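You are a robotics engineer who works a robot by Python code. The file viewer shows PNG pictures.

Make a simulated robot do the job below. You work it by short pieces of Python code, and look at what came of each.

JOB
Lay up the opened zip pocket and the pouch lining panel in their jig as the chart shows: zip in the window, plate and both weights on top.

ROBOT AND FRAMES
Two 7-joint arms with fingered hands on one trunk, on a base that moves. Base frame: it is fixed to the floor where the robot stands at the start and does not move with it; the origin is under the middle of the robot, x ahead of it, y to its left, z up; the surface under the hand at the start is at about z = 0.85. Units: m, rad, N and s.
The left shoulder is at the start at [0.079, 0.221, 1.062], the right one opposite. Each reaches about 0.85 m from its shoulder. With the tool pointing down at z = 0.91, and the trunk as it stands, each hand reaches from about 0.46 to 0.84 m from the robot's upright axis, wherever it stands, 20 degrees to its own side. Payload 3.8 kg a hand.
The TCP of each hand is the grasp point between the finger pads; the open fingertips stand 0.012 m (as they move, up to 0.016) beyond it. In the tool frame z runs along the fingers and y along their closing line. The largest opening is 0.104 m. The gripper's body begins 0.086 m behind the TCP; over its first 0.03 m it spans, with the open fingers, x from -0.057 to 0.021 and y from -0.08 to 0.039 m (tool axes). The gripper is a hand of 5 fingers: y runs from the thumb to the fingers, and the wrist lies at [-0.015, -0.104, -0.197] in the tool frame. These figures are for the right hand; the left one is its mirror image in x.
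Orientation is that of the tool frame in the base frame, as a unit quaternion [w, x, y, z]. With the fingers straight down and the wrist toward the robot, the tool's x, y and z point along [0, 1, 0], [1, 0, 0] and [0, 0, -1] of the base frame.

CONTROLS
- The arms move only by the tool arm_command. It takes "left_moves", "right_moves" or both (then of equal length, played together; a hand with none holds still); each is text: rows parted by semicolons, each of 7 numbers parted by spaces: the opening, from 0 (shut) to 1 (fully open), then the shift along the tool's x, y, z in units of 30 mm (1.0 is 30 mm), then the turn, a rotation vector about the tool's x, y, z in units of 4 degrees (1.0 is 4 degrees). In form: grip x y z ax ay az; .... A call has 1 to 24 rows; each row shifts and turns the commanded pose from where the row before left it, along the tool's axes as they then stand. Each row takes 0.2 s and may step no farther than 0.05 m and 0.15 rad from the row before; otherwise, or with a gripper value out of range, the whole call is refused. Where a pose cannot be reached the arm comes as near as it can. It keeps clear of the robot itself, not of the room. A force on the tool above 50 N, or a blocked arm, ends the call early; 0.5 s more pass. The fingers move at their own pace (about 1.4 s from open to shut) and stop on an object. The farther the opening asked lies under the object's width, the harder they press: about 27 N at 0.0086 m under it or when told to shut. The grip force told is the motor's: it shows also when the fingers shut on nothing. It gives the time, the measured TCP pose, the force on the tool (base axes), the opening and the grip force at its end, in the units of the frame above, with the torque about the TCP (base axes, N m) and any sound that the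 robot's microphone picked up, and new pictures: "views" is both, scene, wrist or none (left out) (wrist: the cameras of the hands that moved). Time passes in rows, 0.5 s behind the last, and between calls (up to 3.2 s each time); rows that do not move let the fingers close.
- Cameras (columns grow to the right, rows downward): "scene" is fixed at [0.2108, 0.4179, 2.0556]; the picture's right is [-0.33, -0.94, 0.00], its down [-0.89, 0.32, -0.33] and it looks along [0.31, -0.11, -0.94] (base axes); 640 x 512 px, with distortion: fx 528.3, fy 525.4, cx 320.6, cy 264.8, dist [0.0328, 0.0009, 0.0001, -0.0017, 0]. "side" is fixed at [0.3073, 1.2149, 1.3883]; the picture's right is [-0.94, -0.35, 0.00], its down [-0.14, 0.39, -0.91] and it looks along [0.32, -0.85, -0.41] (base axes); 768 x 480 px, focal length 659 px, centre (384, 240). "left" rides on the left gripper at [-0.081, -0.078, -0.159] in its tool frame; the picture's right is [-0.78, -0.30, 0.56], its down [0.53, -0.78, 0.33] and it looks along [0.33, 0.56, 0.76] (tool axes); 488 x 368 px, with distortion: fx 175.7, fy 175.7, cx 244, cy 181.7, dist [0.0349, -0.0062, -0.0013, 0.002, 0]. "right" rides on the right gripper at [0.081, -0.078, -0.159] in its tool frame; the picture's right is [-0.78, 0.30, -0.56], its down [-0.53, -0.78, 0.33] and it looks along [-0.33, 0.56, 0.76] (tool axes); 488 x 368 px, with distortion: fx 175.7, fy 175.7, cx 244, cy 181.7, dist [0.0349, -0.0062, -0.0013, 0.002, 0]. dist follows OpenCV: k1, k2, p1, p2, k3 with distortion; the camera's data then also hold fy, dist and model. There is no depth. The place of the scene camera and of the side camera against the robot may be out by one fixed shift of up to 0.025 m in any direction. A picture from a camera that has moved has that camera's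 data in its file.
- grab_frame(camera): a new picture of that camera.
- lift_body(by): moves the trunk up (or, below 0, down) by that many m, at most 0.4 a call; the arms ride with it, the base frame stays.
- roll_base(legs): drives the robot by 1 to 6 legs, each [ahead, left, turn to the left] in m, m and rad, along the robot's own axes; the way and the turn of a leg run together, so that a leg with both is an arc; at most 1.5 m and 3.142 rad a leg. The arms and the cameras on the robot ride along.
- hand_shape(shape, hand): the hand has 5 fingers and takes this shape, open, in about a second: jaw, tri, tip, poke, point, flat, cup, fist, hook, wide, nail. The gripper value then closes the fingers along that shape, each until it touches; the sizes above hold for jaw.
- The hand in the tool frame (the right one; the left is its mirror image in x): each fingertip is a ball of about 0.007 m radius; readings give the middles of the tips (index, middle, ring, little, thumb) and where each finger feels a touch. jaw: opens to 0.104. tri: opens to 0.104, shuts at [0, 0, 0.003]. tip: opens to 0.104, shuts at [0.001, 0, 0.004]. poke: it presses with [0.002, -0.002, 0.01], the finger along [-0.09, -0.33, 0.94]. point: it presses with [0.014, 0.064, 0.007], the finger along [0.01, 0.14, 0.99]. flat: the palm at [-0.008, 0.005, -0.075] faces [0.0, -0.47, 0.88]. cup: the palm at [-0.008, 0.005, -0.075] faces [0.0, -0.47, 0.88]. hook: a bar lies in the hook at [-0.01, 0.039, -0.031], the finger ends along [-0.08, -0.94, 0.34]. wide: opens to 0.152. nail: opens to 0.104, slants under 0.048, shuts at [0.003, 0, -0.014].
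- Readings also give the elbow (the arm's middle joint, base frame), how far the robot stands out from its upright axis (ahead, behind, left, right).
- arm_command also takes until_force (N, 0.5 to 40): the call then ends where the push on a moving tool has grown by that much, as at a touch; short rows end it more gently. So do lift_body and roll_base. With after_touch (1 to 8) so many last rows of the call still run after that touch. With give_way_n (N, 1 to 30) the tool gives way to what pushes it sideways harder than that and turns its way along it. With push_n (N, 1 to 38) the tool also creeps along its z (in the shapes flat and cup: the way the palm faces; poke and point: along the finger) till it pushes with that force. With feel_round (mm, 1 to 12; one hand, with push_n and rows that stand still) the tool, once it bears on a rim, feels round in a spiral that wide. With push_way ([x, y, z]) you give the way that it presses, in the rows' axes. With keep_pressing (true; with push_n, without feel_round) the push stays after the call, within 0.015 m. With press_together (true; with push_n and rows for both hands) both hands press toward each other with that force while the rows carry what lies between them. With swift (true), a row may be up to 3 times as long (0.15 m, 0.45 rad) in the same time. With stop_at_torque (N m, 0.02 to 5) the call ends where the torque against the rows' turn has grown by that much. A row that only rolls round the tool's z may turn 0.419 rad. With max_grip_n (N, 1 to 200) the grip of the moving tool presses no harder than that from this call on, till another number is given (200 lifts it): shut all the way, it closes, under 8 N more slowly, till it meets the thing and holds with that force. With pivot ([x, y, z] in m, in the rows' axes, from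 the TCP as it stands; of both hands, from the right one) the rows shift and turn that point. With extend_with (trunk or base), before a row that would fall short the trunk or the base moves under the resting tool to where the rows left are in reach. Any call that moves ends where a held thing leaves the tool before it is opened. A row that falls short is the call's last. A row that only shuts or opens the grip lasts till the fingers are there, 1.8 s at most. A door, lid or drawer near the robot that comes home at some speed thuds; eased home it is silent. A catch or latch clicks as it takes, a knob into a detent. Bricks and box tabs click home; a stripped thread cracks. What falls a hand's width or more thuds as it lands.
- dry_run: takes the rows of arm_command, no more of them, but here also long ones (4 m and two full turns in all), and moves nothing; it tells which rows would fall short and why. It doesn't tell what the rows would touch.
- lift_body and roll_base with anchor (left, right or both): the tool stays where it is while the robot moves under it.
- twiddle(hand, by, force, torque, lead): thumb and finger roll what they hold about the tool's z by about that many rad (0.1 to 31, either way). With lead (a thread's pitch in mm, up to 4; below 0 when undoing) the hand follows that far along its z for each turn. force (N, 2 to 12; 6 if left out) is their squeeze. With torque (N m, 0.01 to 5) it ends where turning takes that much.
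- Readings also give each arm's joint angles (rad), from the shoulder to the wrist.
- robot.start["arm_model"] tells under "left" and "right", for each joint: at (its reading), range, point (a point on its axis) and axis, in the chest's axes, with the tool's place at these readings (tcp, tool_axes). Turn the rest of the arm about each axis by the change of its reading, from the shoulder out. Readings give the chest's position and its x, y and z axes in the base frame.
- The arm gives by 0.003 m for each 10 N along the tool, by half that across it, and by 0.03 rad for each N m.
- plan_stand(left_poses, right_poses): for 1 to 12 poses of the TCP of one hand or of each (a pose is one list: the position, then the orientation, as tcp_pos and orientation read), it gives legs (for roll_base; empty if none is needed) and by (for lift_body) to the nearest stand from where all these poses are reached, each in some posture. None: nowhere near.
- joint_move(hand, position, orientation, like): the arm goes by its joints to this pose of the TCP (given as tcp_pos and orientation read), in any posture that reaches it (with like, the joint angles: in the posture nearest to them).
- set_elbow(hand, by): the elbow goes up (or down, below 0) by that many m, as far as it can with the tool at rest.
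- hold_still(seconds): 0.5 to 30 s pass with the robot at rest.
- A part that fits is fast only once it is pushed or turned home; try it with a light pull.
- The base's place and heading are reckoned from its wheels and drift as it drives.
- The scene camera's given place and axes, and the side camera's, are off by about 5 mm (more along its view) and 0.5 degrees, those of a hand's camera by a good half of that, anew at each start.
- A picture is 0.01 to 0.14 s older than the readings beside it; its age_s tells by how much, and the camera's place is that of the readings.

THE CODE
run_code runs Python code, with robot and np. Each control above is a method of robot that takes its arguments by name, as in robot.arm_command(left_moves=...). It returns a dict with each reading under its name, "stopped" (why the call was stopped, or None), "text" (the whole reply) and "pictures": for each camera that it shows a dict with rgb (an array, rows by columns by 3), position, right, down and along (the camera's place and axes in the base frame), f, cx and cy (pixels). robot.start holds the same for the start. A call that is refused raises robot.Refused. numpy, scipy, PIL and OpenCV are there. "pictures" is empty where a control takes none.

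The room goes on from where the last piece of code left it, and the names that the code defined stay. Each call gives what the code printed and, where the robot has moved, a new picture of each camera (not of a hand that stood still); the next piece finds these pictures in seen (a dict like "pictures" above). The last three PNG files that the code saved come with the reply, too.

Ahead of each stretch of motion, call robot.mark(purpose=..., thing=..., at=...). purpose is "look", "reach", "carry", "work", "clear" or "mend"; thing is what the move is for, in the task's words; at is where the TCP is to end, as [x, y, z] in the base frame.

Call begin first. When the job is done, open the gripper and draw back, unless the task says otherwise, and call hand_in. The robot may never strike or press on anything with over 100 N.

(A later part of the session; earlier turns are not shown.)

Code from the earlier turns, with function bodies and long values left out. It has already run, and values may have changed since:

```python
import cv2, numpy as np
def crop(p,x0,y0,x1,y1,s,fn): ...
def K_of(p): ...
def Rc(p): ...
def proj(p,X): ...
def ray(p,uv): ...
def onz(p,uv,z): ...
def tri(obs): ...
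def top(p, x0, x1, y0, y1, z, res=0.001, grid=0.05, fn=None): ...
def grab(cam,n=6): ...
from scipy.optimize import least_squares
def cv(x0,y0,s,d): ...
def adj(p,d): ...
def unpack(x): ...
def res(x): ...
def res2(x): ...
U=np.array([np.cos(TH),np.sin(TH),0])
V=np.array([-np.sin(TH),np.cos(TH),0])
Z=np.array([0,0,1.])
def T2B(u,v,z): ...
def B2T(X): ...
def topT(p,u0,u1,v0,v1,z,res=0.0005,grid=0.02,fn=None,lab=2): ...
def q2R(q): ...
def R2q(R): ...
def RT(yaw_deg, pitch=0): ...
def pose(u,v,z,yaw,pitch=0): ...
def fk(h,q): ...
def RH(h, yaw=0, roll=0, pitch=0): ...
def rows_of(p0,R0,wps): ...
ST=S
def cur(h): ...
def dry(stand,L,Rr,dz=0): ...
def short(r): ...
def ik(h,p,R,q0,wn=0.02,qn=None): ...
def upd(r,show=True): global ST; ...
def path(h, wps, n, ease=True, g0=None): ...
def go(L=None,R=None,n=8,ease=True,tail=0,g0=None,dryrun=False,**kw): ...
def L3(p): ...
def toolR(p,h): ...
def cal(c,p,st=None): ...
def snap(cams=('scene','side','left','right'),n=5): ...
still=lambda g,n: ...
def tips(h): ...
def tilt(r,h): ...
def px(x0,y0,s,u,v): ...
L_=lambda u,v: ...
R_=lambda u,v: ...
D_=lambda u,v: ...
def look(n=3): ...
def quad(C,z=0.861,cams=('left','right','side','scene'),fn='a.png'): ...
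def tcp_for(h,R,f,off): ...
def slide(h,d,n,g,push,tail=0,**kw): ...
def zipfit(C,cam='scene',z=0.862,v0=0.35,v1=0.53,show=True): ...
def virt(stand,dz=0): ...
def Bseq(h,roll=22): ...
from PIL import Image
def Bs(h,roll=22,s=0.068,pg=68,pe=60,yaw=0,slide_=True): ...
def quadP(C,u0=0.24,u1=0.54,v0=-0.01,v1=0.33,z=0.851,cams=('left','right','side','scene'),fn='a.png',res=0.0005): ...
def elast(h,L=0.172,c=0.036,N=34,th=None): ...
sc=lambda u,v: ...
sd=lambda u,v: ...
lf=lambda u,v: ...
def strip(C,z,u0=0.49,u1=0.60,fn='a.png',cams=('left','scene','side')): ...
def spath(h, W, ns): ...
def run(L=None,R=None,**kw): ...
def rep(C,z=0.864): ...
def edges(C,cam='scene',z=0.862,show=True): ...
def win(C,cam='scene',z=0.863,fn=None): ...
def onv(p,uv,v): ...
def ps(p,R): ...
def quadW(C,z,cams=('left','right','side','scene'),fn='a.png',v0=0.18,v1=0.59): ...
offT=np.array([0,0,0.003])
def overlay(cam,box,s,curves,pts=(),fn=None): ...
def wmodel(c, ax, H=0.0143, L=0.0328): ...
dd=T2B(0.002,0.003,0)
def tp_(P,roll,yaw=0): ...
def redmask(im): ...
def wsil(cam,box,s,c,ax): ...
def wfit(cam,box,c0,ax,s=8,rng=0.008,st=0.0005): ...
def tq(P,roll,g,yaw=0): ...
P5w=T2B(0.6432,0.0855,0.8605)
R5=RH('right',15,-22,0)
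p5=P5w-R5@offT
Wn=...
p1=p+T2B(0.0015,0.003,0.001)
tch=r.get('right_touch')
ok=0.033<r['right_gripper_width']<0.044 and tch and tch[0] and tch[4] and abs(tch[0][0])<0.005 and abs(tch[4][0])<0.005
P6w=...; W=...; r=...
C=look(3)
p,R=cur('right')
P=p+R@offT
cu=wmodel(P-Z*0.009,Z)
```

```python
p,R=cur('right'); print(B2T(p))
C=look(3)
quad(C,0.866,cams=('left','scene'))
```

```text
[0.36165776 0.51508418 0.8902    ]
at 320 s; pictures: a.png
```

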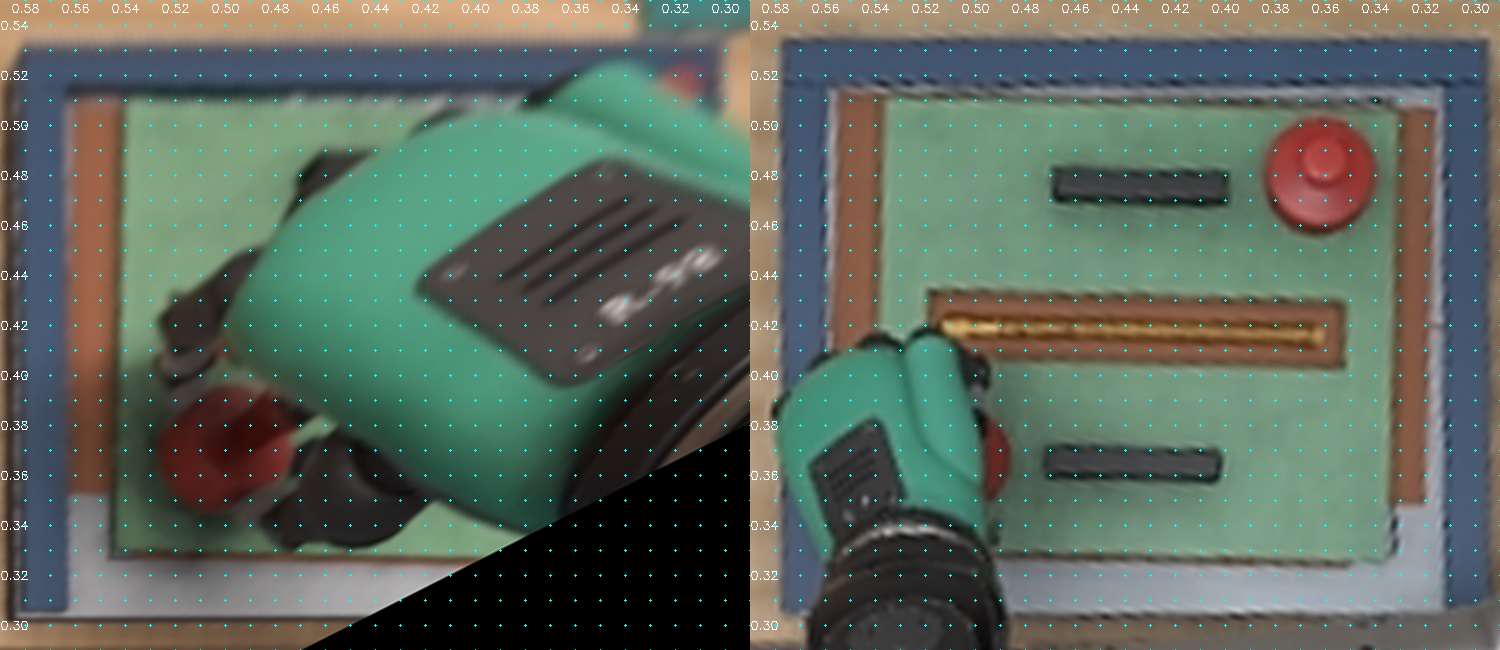

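```python
p,R=cur('right')
d0=T2B(-0.002,0,-0.003)-T2B(0,0,0); d1=T2B(-0.002,0,-0.02)-T2B(0,0,0)
print(d0,d1, ST['right_force'] if 'right_force' in ST else [k for k in ST])
robot.mark(purpose="carry",thing="second weight",at=list(map(float,p+d0+np.array([0,0,-0.009]))))
r=run(R=spath('right',[(p+d0,R,0),(p+d1,R,0)],[2,9]),until_force=3)
print(r['text'] if isinstance(r,dict) else r)
print(B2T(cur('right')[0]))
C=look(3)
quad(C,0.866,cams=('left','scene'))
```

```text
[-0.00198266  0.00026278 -0.003     ] [-0.00198266  0.00026278 -0.02      ] [0.6, 0.8, -2.0]
stopped: stopped in row 8 (right hand): the force on the tool changed by as much as was asked; the commanded pose now lies on the row's line, as far along as the tool got t 322.5
  left T [0.3616 0.7294 0.9858] F [0.7, -0.1, 0.5] w 0.0373 g 0.1 q [0.97, 1.621, -0.515, 1.653, 2.079, -1.047, -0.483]
  right T [0.3586 0.5152 0.8818] F [0.0, -0.2, 0.9] w 0.037 g 9.1 q [1.901, -0.335, -1.642, 1.223, -2.187, 1.541, -2.103]
clock: 322.5
left_tcp_pos: [0.4543, 0.6756, 0.9858]
left_orientation: [0.111, 0.852, 0.511, 0.015]
left_force: [0.7, -0.1, 0.5]
left_ft_torque: [0.01, 0.02, 0.02]
left_gripper_width: 0.0373
left_grasp_force: 0.1
left_shape: tip
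left_fingertips: [[-0.0003, 0.0245, 0.0042], [0.0086, -0.0045, -0.0468], [0.0253, -0.0072, -0.0557], [0.0366, -0.0079, -0.0628], [-0.0002, -0.0254, 0.0032]]
left_joint angles: [0.97, 1.621, -0.515, 1.653, 2.079, -1.047, -0.483]
left_elbow: [0.019, 0.7564, 1.0851]
right_tcp_pos: [0.4232, 0.4636, 0.8818]
right_orientation: [0.159, 0.532, 0.825, -0.106]
right_force: [0.0, -0.2, 0.9]
right_ft_torque: [0.01, -0.07, 0.01]
right_gripper_width: 0.037
right_grasp_force: 9.1
right_shape: tip
right_fingertips: [[-0.0003, 0.0234, 0.0044], [-0.0091, -0.0029, -0.0595], [-0.0248, -0.005, -0.0657], [-0.0371, -0.0055, -0.0692], [-0.0002, -0.0281, 0.0031]]
right_touch: [[-0.0005, 0.0192, 0.0042], -, -, -, [-0.0003, -0.0231, 0.0031]]
right_joint angles: [1.901, -0.335, -1.642, 1.223, -2.187, 1.541, -2.103]
right_elbow: [0.2717, 0.1494, 1.0853]
right joints allow a turn about the tool's z of: [0.175, -0.698]
trunk travel left (down, up): [-0.154, 0.302]
robot x, y, heading: [-0.0742, 0.2482, 0.002]
stands out: [0.571, 0.354, 0.579, 0.355]
chest position: [-0.034, 0.2443, 1.0763]
chest axes: [[0.9716, 0.0055, -0.2366], [-0.0057, 1.0, -0.0002], [0.2366, 0.0015, 0.9716]]
stopped in row 8 (right hand): the force on the tool changed by as much as was asked; the commanded pose now lies on the row's line, as far along as the tool got
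[0.35861807 0.51518567 0.8818    ]
at 323 s; pictures: scene, right, side, a.png
```

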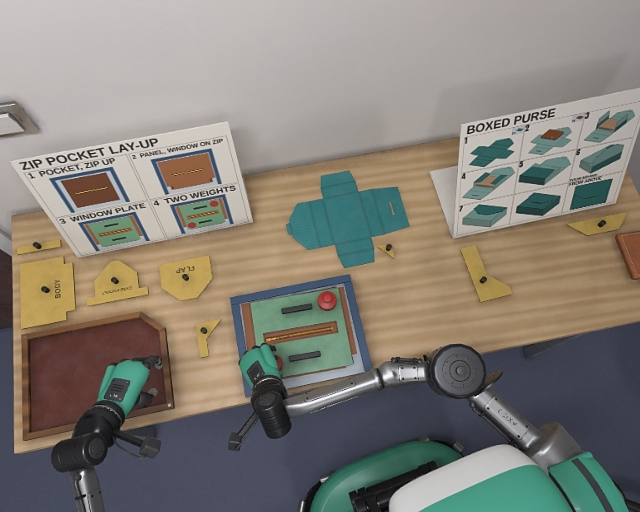

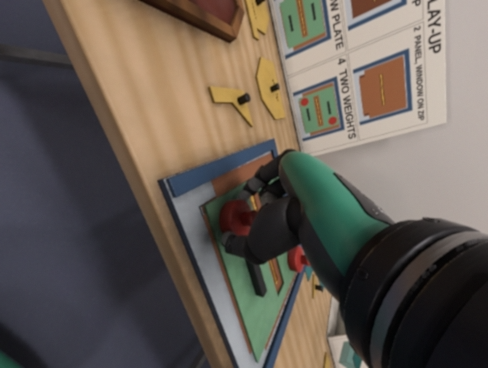

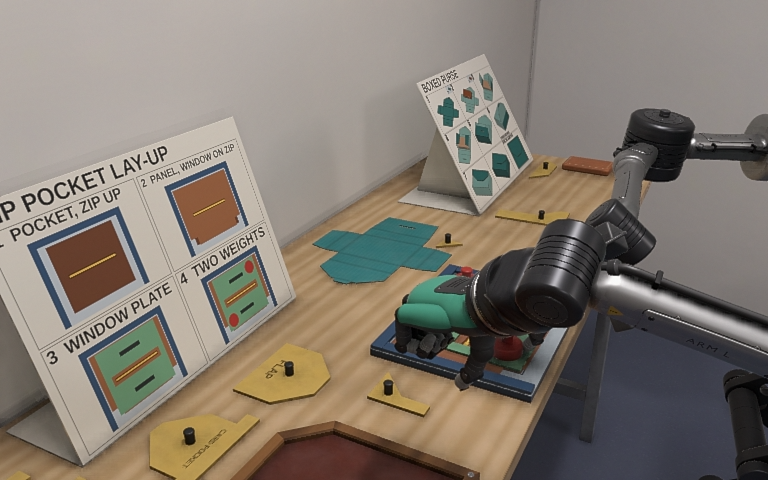

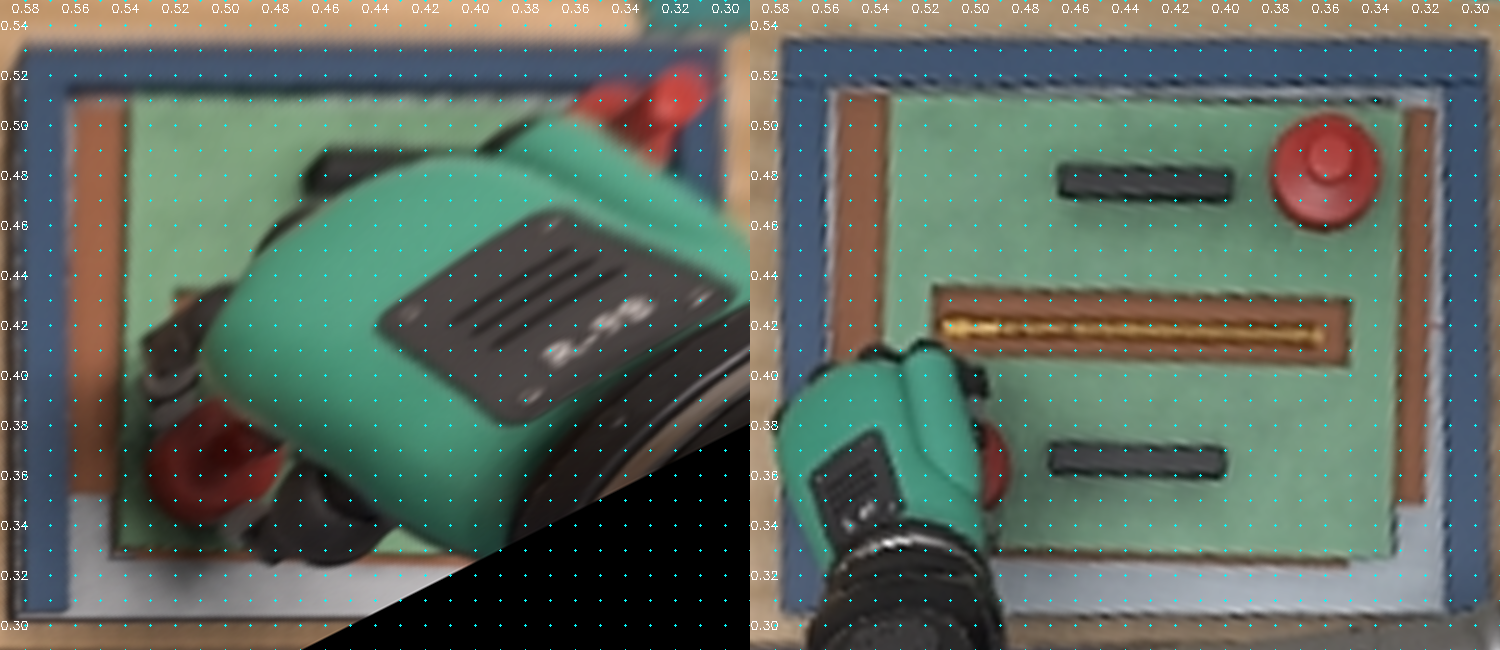

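```python
C=look(5)
def cr(cam,box,s):
    im=Image.fromarray(np.clip(C[cam]['rgb'],0,255).astype(np.uint8)).crop(box)
    return im.resize((im.width*s,im.height*s),Image.BICUBIC)
cr('right',(190,160,320,310),7).save('a.png')
cr('side',(440,290,570,400),8).save('b.png')
Image.fromarray(np.clip(C['left']['rgb'],0,255).astype(np.uint8)).resize((976,736),Image.BICUBIC).save('c.png')
print(tips('right'))
```

```text
[[0.3795 0.5259 0.8777]
 [0.3491 0.5256 0.9404]
 [0.3538 0.5142 0.952 ]
 [0.3588 0.5054 0.9599]
 [0.3354 0.4992 0.8792]]
at 323 s; pictures: a.png, b.png, c.png
```

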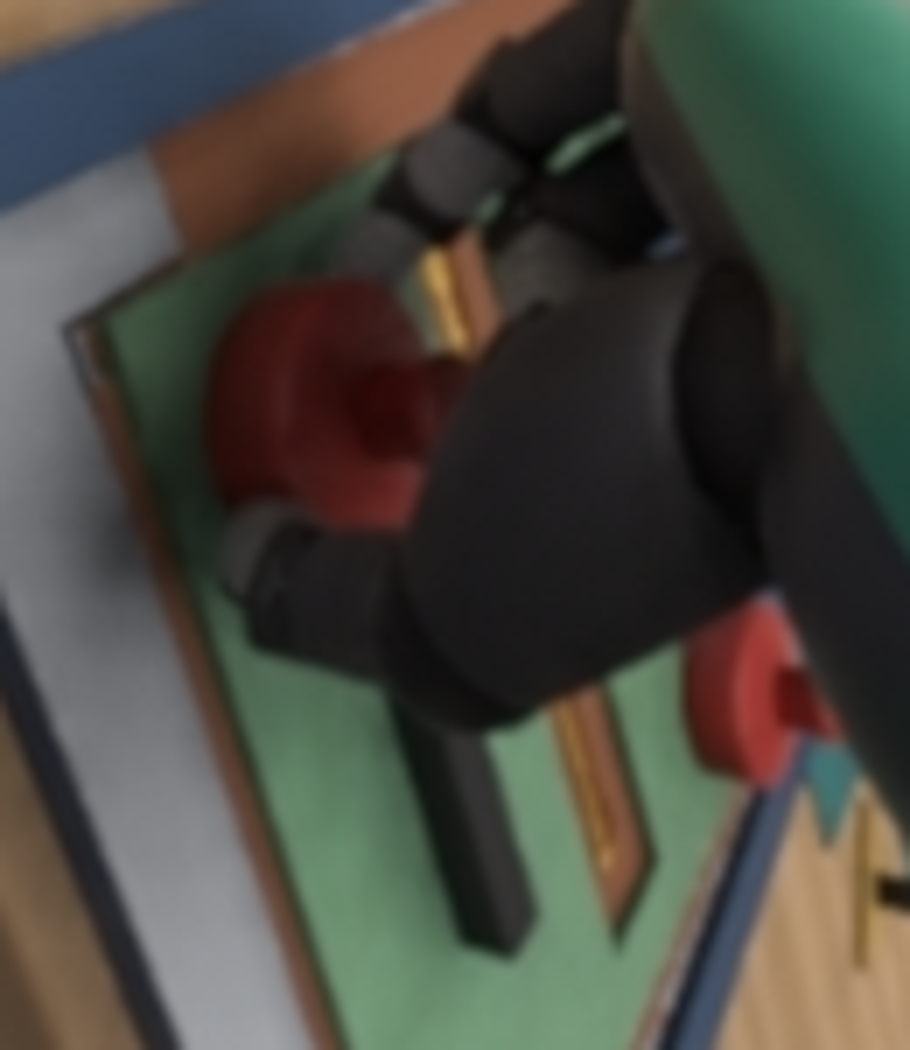

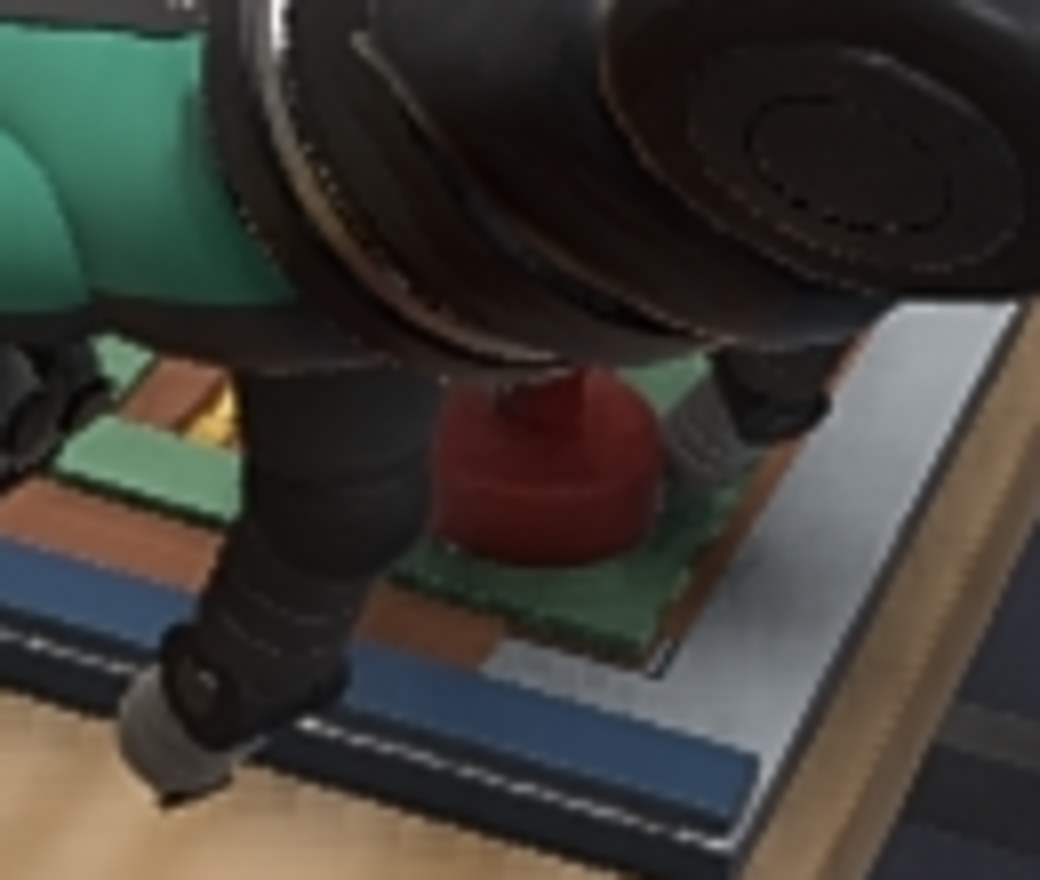

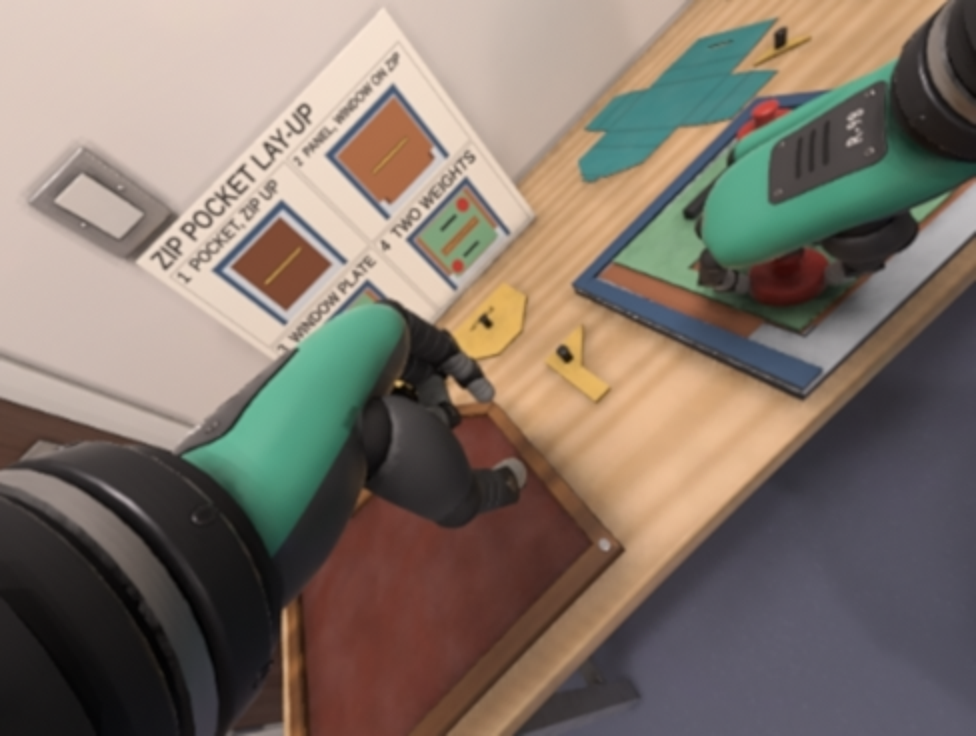

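```python
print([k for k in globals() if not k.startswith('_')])
p,R=cur('right')
tp=p+np.array(ST['right_fingertips'])@R.T
mid=(tp[0]+tp[4])/2; print(B2T(mid))
ims=[]
c=mid.copy(); c[2]=0.866
for cam,box,s in (('right',(205,185,265,250),10),('side',(480,320,540,385),10),('left',(360,110,420,175),10)):
    ims.append(overlay(C[cam],box,s,wmodel(c,[0,0,1.0]) if False else [c+np.array([0,0,h])+r*np.c_[np.cos(np.linspace(0,6.28,48)),np.sin(np.linspace(0,6.28,48)),np.zeros(48)] for h,r in ((0,0.0215),(0.0143,0.0215))]))
Image.fromarray(np.hstack(ims)).save('a.png')
Image.fromarray(win(C)).save('b.png')
```

```text
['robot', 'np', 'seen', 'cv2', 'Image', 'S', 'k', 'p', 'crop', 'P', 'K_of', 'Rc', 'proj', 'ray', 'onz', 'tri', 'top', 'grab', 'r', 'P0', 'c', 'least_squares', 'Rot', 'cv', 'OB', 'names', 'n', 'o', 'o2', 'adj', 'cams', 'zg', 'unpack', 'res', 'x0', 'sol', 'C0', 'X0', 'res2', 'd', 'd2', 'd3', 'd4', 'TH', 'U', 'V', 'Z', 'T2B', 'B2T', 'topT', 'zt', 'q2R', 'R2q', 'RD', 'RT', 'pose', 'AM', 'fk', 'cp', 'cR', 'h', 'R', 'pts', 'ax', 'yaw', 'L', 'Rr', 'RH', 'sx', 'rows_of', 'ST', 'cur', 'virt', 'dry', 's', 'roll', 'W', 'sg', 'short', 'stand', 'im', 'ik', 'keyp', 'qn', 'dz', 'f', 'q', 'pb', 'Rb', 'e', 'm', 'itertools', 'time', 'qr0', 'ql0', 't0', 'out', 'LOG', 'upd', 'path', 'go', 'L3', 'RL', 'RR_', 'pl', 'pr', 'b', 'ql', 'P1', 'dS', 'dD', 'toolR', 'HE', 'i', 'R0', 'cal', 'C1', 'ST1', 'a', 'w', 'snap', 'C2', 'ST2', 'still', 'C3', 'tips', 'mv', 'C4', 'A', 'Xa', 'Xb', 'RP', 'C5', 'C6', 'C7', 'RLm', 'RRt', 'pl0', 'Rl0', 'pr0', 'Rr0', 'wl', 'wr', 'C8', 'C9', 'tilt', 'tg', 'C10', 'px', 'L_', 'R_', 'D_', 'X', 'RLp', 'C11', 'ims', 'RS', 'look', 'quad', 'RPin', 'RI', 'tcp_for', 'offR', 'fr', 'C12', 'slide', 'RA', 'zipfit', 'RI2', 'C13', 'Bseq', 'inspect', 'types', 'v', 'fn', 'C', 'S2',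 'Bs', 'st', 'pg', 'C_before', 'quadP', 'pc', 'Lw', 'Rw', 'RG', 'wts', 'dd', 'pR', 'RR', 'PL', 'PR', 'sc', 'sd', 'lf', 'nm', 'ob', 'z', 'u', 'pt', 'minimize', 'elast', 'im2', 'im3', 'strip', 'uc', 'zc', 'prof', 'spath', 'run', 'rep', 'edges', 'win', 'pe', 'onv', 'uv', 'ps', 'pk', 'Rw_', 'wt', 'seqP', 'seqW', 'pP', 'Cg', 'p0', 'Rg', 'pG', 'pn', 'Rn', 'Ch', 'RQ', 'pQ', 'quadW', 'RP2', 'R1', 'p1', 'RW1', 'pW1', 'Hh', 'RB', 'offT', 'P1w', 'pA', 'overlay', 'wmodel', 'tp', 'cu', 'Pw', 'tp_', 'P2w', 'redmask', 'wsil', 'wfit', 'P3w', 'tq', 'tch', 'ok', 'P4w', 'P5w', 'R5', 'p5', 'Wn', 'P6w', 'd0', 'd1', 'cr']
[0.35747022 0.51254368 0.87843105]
at 323 s; pictures: a.png, b.png
```

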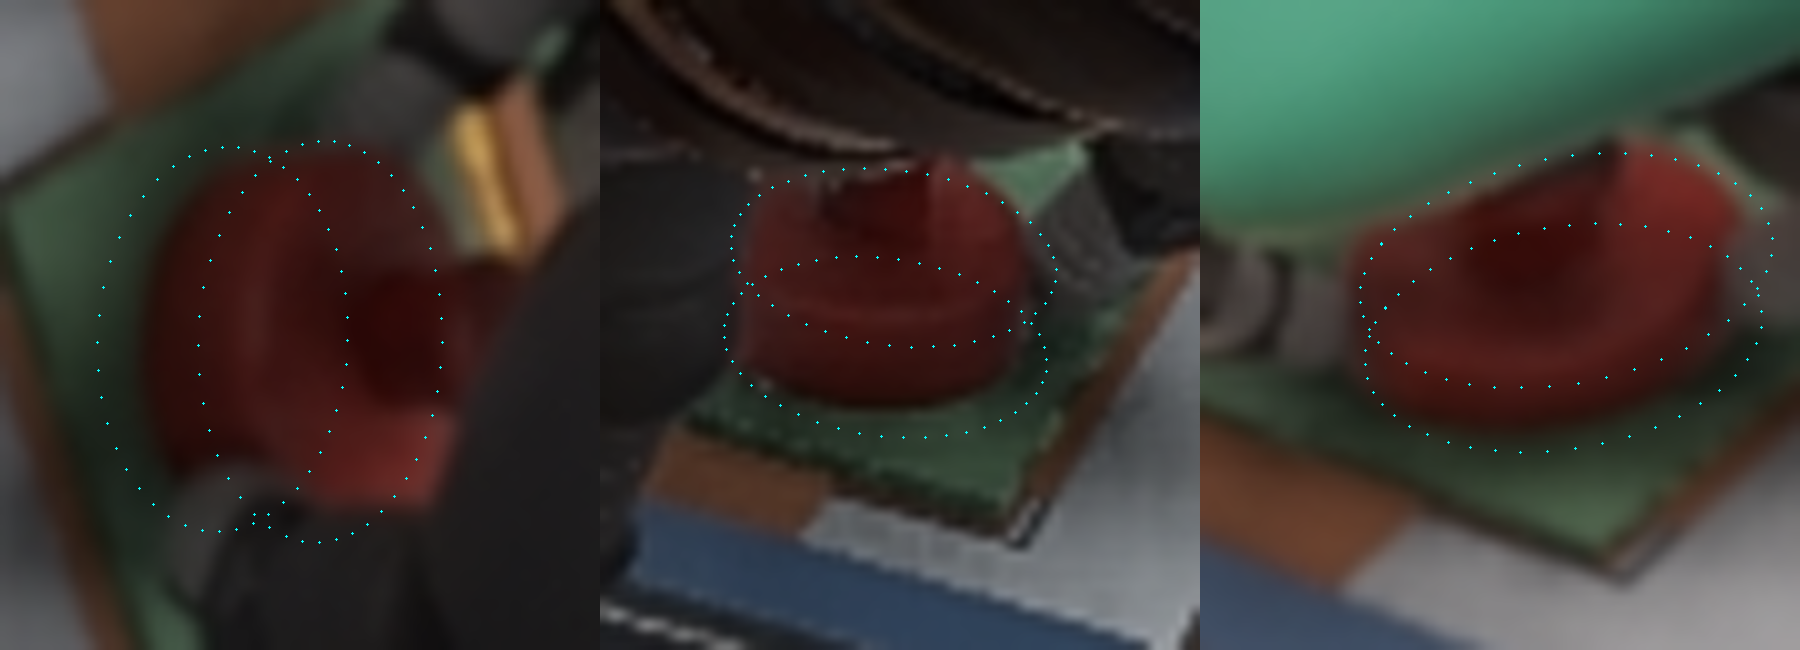

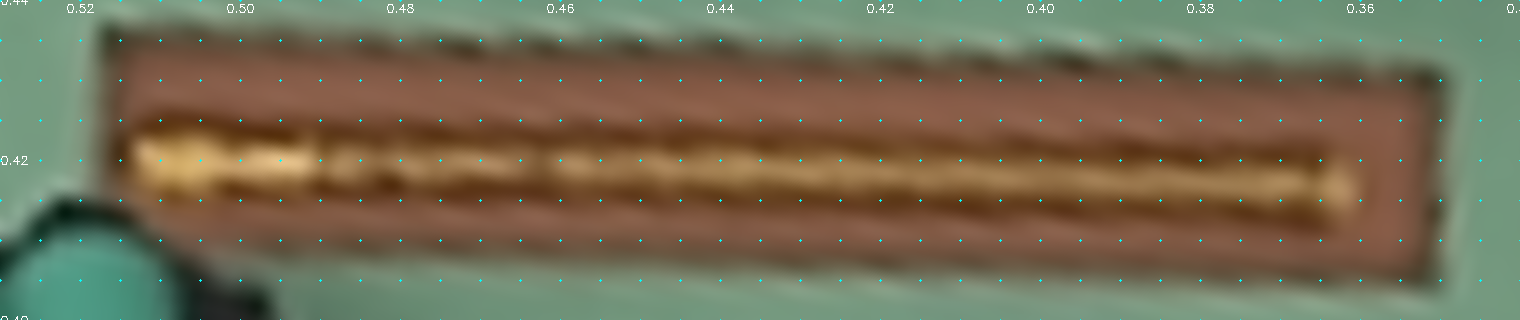

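```python
print(P5w,P6w,p5, B2T(p5))
obs={'right':(204.2,204.5),'side':(520.3,369.5),'left':(400.3,164.7)}
def tri2(obs):
    f=lambda X:np.concatenate([(proj(C[k],X[None])[0]-np.array(v)) for k,v in obs.items()])
    s=least_squares(f,T2B(0.33,0.54,0.866)); return np.round(B2T(s.x),4),np.round(s.fun,2)
print(tri2(obs))
for k,v in obs.items():
    print(k,[np.round(B2T(onz(C[k],v,z)),4) for z in (0.864,0.868,0.872)])
```

```text
[6.48857788e-01 2.47853739e-04 8.60500000e-01] [0.42376082 0.46111913 0.889     ] [0.64871207 0.00136219 0.86328155] [0.64290913 0.08658553 0.86328155]
(array([0.3309, 0.5426, 0.8679]), array([ 0.05, -0.23,  0.28,  0.54,  0.01, -0.65]))
right [array([[0.3338, 0.5411, 0.864 ]]), array([[0.3306, 0.5425, 0.868 ]]), array([[0.3274, 0.5439, 0.872 ]])]
side [array([[0.3329, 0.5363, 0.864 ]]), array([[0.3315, 0.5419, 0.868 ]]), array([[0.3301, 0.5475, 0.872 ]])]
left [array([[0.3317, 0.5412, 0.864 ]]), array([[0.3302, 0.5436, 0.868 ]]), array([[0.3287, 0.5461, 0.872 ]])]
at 323 s; pictures: none, as the robot has not moved
```

```python
p,R=cur('right')
Pend=T2B(0.29,0.27,0.99)
Rend=RH('right',25,-5,0)
up=np.array([0,0,1.0])
seq=[(p,R,0.58)]+spath('right',[(p+0.02*up,R,0.58),(p+0.055*up,R,0.58),(T2B(0.335,0.45,0.98),RH('right',30,-18,0),0.58),(Pend,Rend,0.58)],[3,2,4,8])
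print([np.round(B2T(s[0]),3) for s in seq])
print(short(robot.dry_run(right_moves=rows_of(p,R,seq))))
```

```text
[array([0.359, 0.515, 0.882]), array([0.359, 0.515, 0.885]), array([0.359, 0.515, 0.892]), array([0.359, 0.515, 0.902]), array([0.359, 0.515, 0.918]), array([0.359, 0.515, 0.937]), array([0.356, 0.508, 0.951]), array([0.35 , 0.492, 0.964]), array([0.342, 0.471, 0.974]), array([0.335, 0.45 , 0.98 ]), array([0.329, 0.431, 0.982]), array([0.323, 0.411, 0.984]), array([0.318, 0.39 , 0.986]), array([0.312, 0.368, 0.987]), array([0.307, 0.345, 0.989]), array([0.301, 0.321, 0.989]), array([0.295, 0.296, 0.99 ]), array([0.29, 0.27, 0.99])]
['every row is in reach']
at 323 s; pictures: scene, side
```

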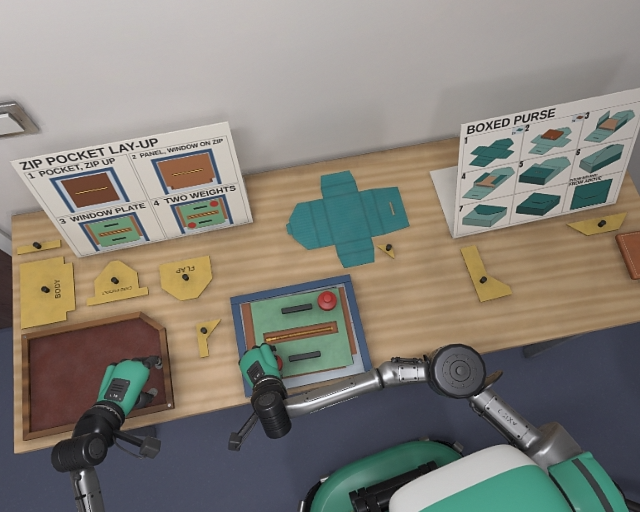

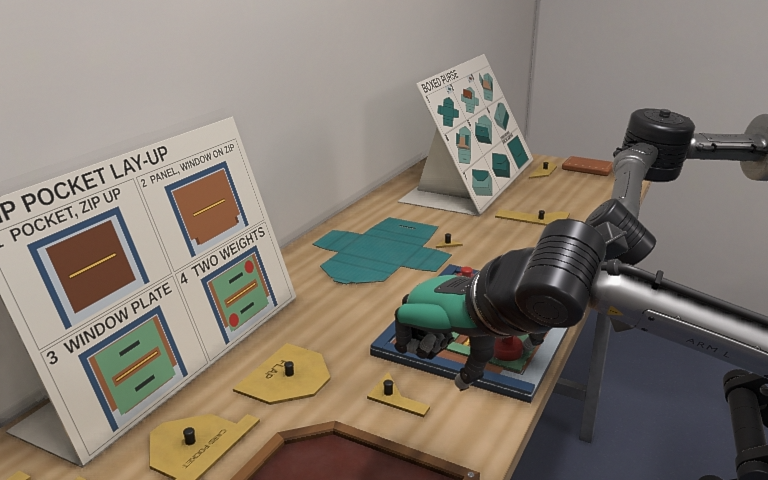

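```python
robot.mark(purpose="clear",thing="second weight",at=list(map(float,Pend)))
r=run(R=seq)
C=look(5)
quad(C,0.866,cams=('left','scene'))
Image.fromarray(win(C)).save('b.png')
```

```text
stopped: None t 327.8
  left T [0.3615 0.7299 0.9857] F [0.1, 0.4, -0.1] w 0.0373 g 0.0 q [0.974, 1.623, -0.51, 1.653, 2.079, -1.051, -0.482]
  right T [0.2927 0.2703 0.9881] F [-0.8, 0.0, -0.1] w 0.0603 g 0.2 q [2.077, 0.635, -1.365, 2.314, -1.819, 1.644, -1.808]
at 328 s; pictures: scene, right, side, a.png, b.png
```

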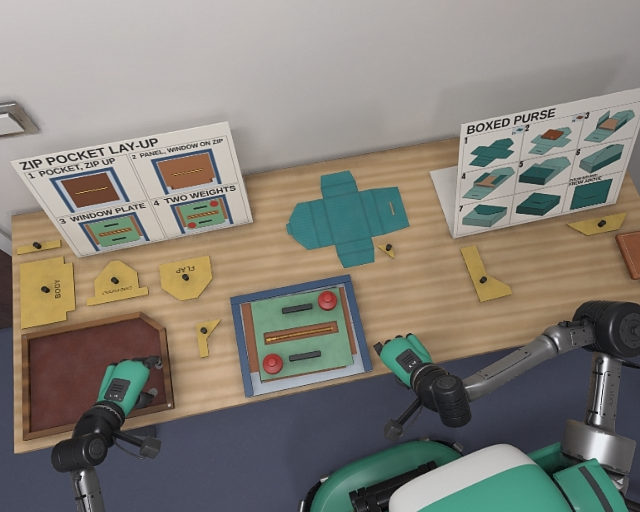

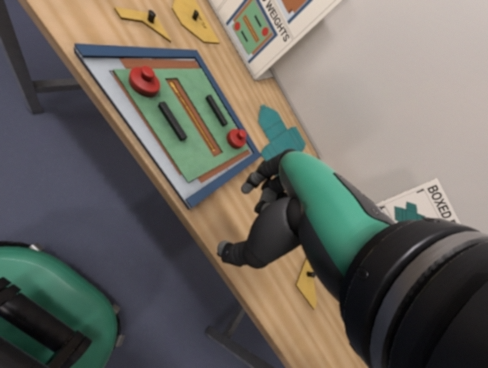

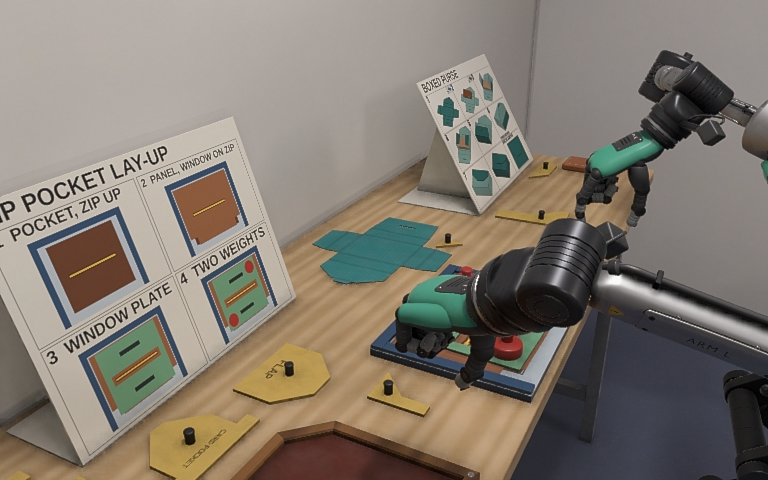

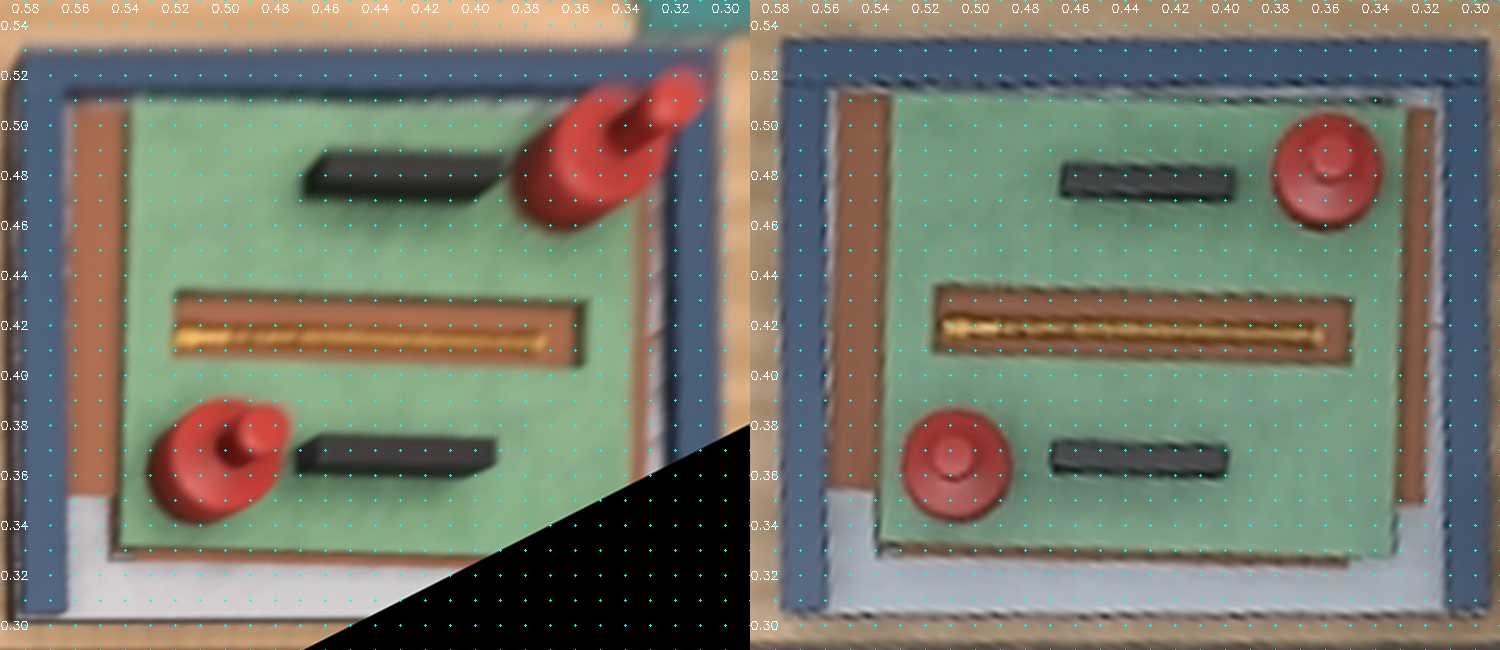

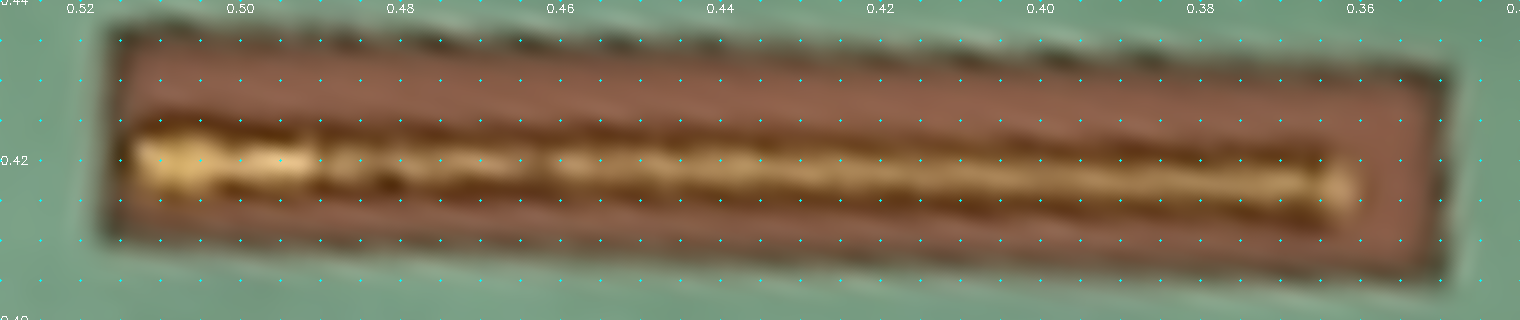

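```python
def shift(Ca,Cb,box,z=0.867,cam='scene'):
    a=topT(Ca[cam],*box,z,res=0.0002,grid=None) if False else None
def rect(Cc,box,z,res=0.0002):
    u=np.arange(box[1],box[0],-res);v=np.arange(box[3],box[2],-res)
    Vv,Uu=np.meshgrid(v,u)
    X=Uu[...,None]*U+Vv[...,None]*V+np.array([0,0,z])
    q=proj(Cc,X.reshape(-1,3)).reshape(*Uu.shape,2).astype(np.float32)
    return cv2.remap(Cc['rgb'].astype(np.float32),q[...,0],q[...,1],cv2.INTER_CUBIC),u,v
def platepose(Cs,cam='scene',z=0.878):
    im,u,v=rect(Cs[cam],(0.345,0.50,0.388,0.478),z)
    g=im[...,1]
    out=[]
    for lo,hi in ((0.35,0.385),(0.46,0.495)):
        m=(u>lo)&(u<hi); w=np.clip((110-g[m])/40,0,1)
        out.append(((w.sum(1)@u[m])/w.sum(),(w.sum(0)@v)/w.sum()))
    out=np.array(out);d=out[1]-out[0]
    return np.round(out.mean(0),4),round(np.degrees(np.arctan2(d[1],d[0])),2)
Ca=look(8); print(platepose(Ca))
r=upd(robot.hold_still(seconds=6))
Cb=look(8); print(platepose(Cb))
quad(Cb,0.866,cams=('right','scene'))
```

```text
(array([0.4189, 0.4326]), np.float64(-2.09))
stopped: None t 333.8
  left T [0.3615 0.7294 0.986 ] F [0.7, -0.5, 0.6] w 0.0373 g 0.0 q [0.974, 1.623, -0.51, 1.653, 2.079, -1.051, -0.482]
  right T [0.2929 0.27   0.9882] F [-0.1, 0.8, 0.0] w 0.0603 g 0.1 q [2.077, 0.634, -1.365, 2.313, -1.817, 1.644, -1.81]
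(array([0.4189, 0.4326]), np.float64(-2.11))
at 334 s; pictures: scene, side, a.png
```

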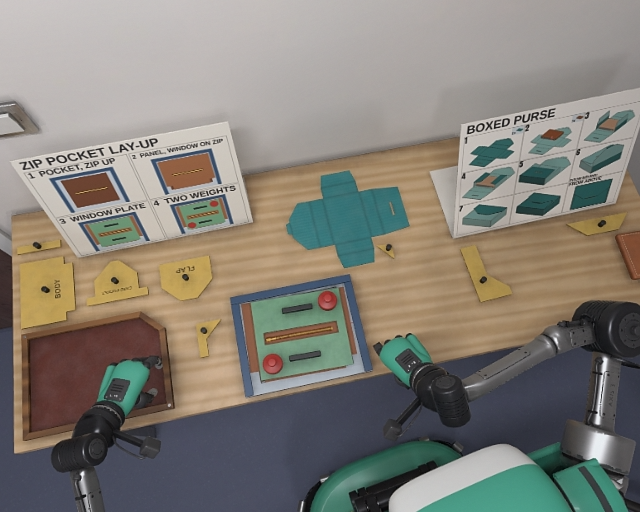

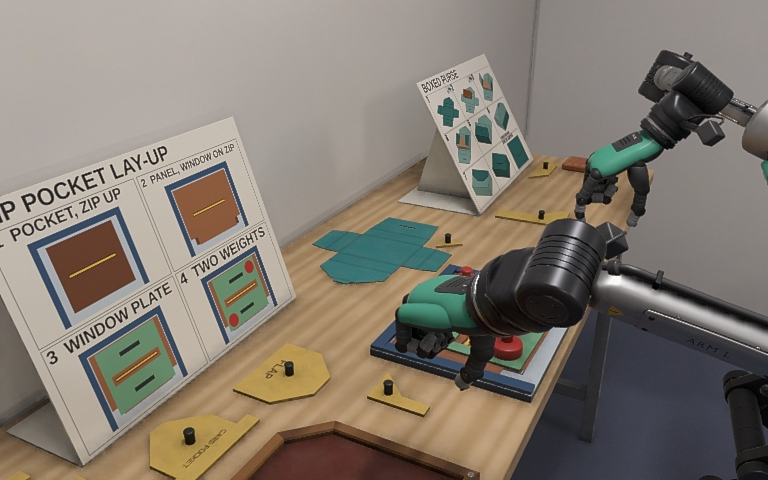

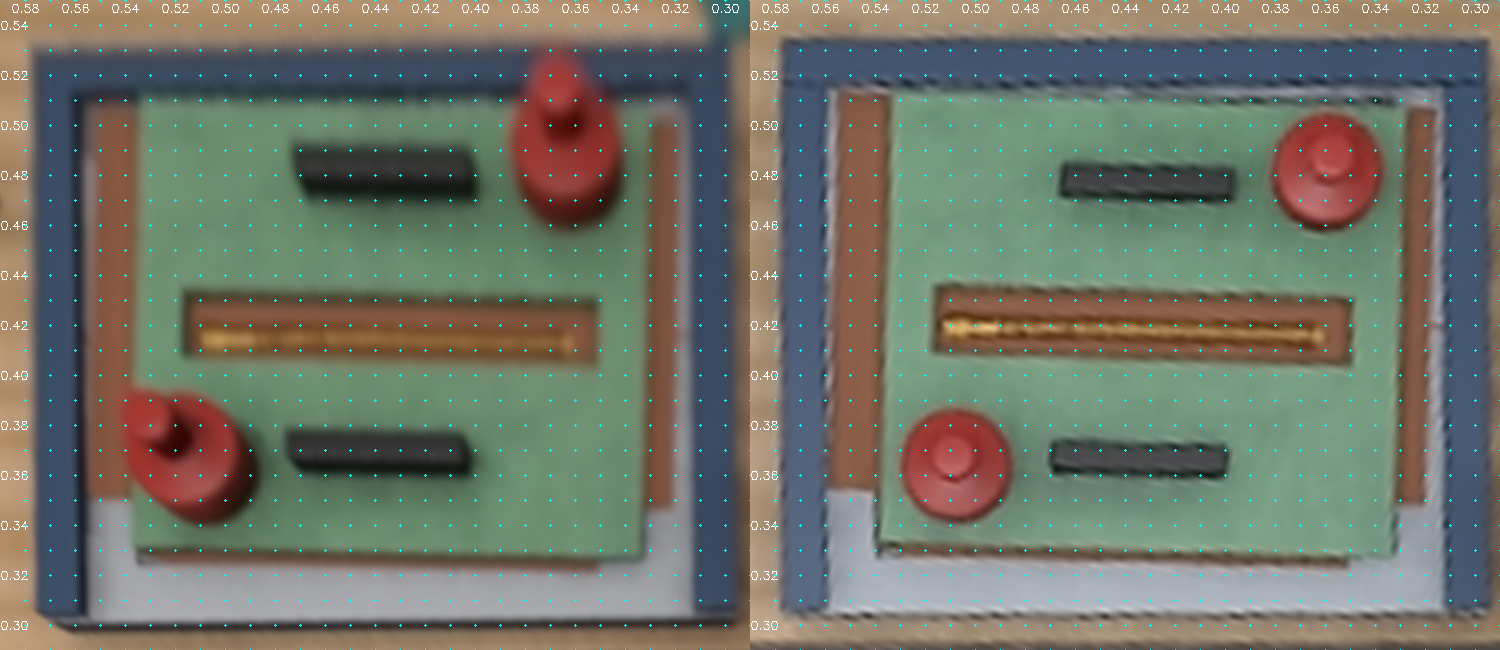

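```python
import matplotlib
matplotlib.use('Agg')
import matplotlib.pyplot as plt
```

```text
Traceback (most recent call last):
  File "code117", line 1, in <module>
    import matplotlib
ModuleNotFoundError: No module named 'matplotlib'
at 334 s; pictures: none, as the robot has not moved
```

```python
def line(Cc,pts):
    q=proj(Cc,pts).astype(np.float32)
    return cv2.remap(Cc['rgb'].astype(np.float32),q[None,:,0],q[None,:,1],cv2.INTER_CUBIC)[0]
def profv(Cc,u0,u1,v0,v1,z):
    v=np.arange(v0,v1,0.0001)
    return v,np.mean([line(Cc,u*U+v[:,None]*V+np.array([0,0,z])) for u in np.linspace(u0,u1,25)],0)
def profu(Cc,v0,v1,u0,u1,z):
    u=np.arange(u0,u1,0.0001)
    return u,np.mean([line(Cc,u[:,None]*U+v*V+np.array([0,0,z])) for v in np.linspace(v0,v1,25)],0)
def half(x,y):
    # place where y passes half way between its end levels
    a,b=y[:8].mean(),y[-8:].mean();m=(a+b)/2;i=np.argmin(np.abs(y-m)[8:-8])+8;return round(x[i],4)
def meas(Cs,cam='scene'):
    c=Cs[cam];gr=lambda y:y[:,1]-y[:,0];rb=lambda y:y[:,0]-y[:,2]
    o={}
    for nm,f,v0,v1,z in (('panelL',rb,0.549,0.562,0.862),('plateL',gr,0.528,0.545,0.866),('winL',gr,0.507,0.524,0.866),('winR',gr,0.343,0.359,0.866),('plateR',gr,0.323,0.340,0.866),('panelR',rb,0.313,0.325,0.862)):
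        u0,u1=(0.425,0.430) if nm=='winL' else (0.410,0.426)
        v,y=profv(c,u0,u1,v0,v1,z);o[nm]=half(v,f(y))
    return o
for cam in ('scene','right'): 
    o=meas(Cb,cam);print(cam,o,'panel',(o['panelL']+o['panelR'])/2,'plate',(o['plateL']+o['plateR'])/2,'win',(o['winL']+o['winR'])/2)
c=Cb['scene']
for v0,v1 in ((0.47,0.485),(0.43,0.445),(0.375,0.39)):
    u,y=profu(c,v0,v1,0.427,0.442,0.866);a=half(u,y[:,1]-y[:,0])
    u,y=profu(c,v0,v1,0.398,0.413,0.866);b=half(u,y[:,1]-y[:,0])
    u,y=profu(c,v0,v1,0.412,0.426,0.862);zz=u[np.argmax(y[:,1])]
    print(v0,a,b,round((a+b)/2,4),'zip',round(zz,4))
# chart's step 4
crop(Cb['side'],195,235,290,345,9,'a.png')
crop(Cb['scene'],225,268,380,402,8,'b.png')
```

```text
scene {'panelL': np.float64(0.5582), 'plateL': np.float64(0.5364), 'winL': np.float64(0.5166), 'winR': np.float64(0.3496), 'plateR': np.float64(0.3302), 'panelR': np.float64(0.3175)} panel 0.43785 plate 0.4333 win 0.4331
right {'panelL': np.float64(0.5579), 'plateL': np.float64(0.5361), 'winL': np.float64(0.5158), 'winR': np.float64(0.351), 'plateR': np.float64(0.3317), 'panelR': np.float64(0.3186)} panel 0.43825 plate 0.4339 win 0.4334
0.47 0.4347 0.4078 0.4212 zip 0.4199
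0.43 0.4337 0.4063 0.42 zip 0.4192
0.375 0.432 0.4046 0.4183 zip 0.4175
at 334 s; pictures: a.png, b.png
```

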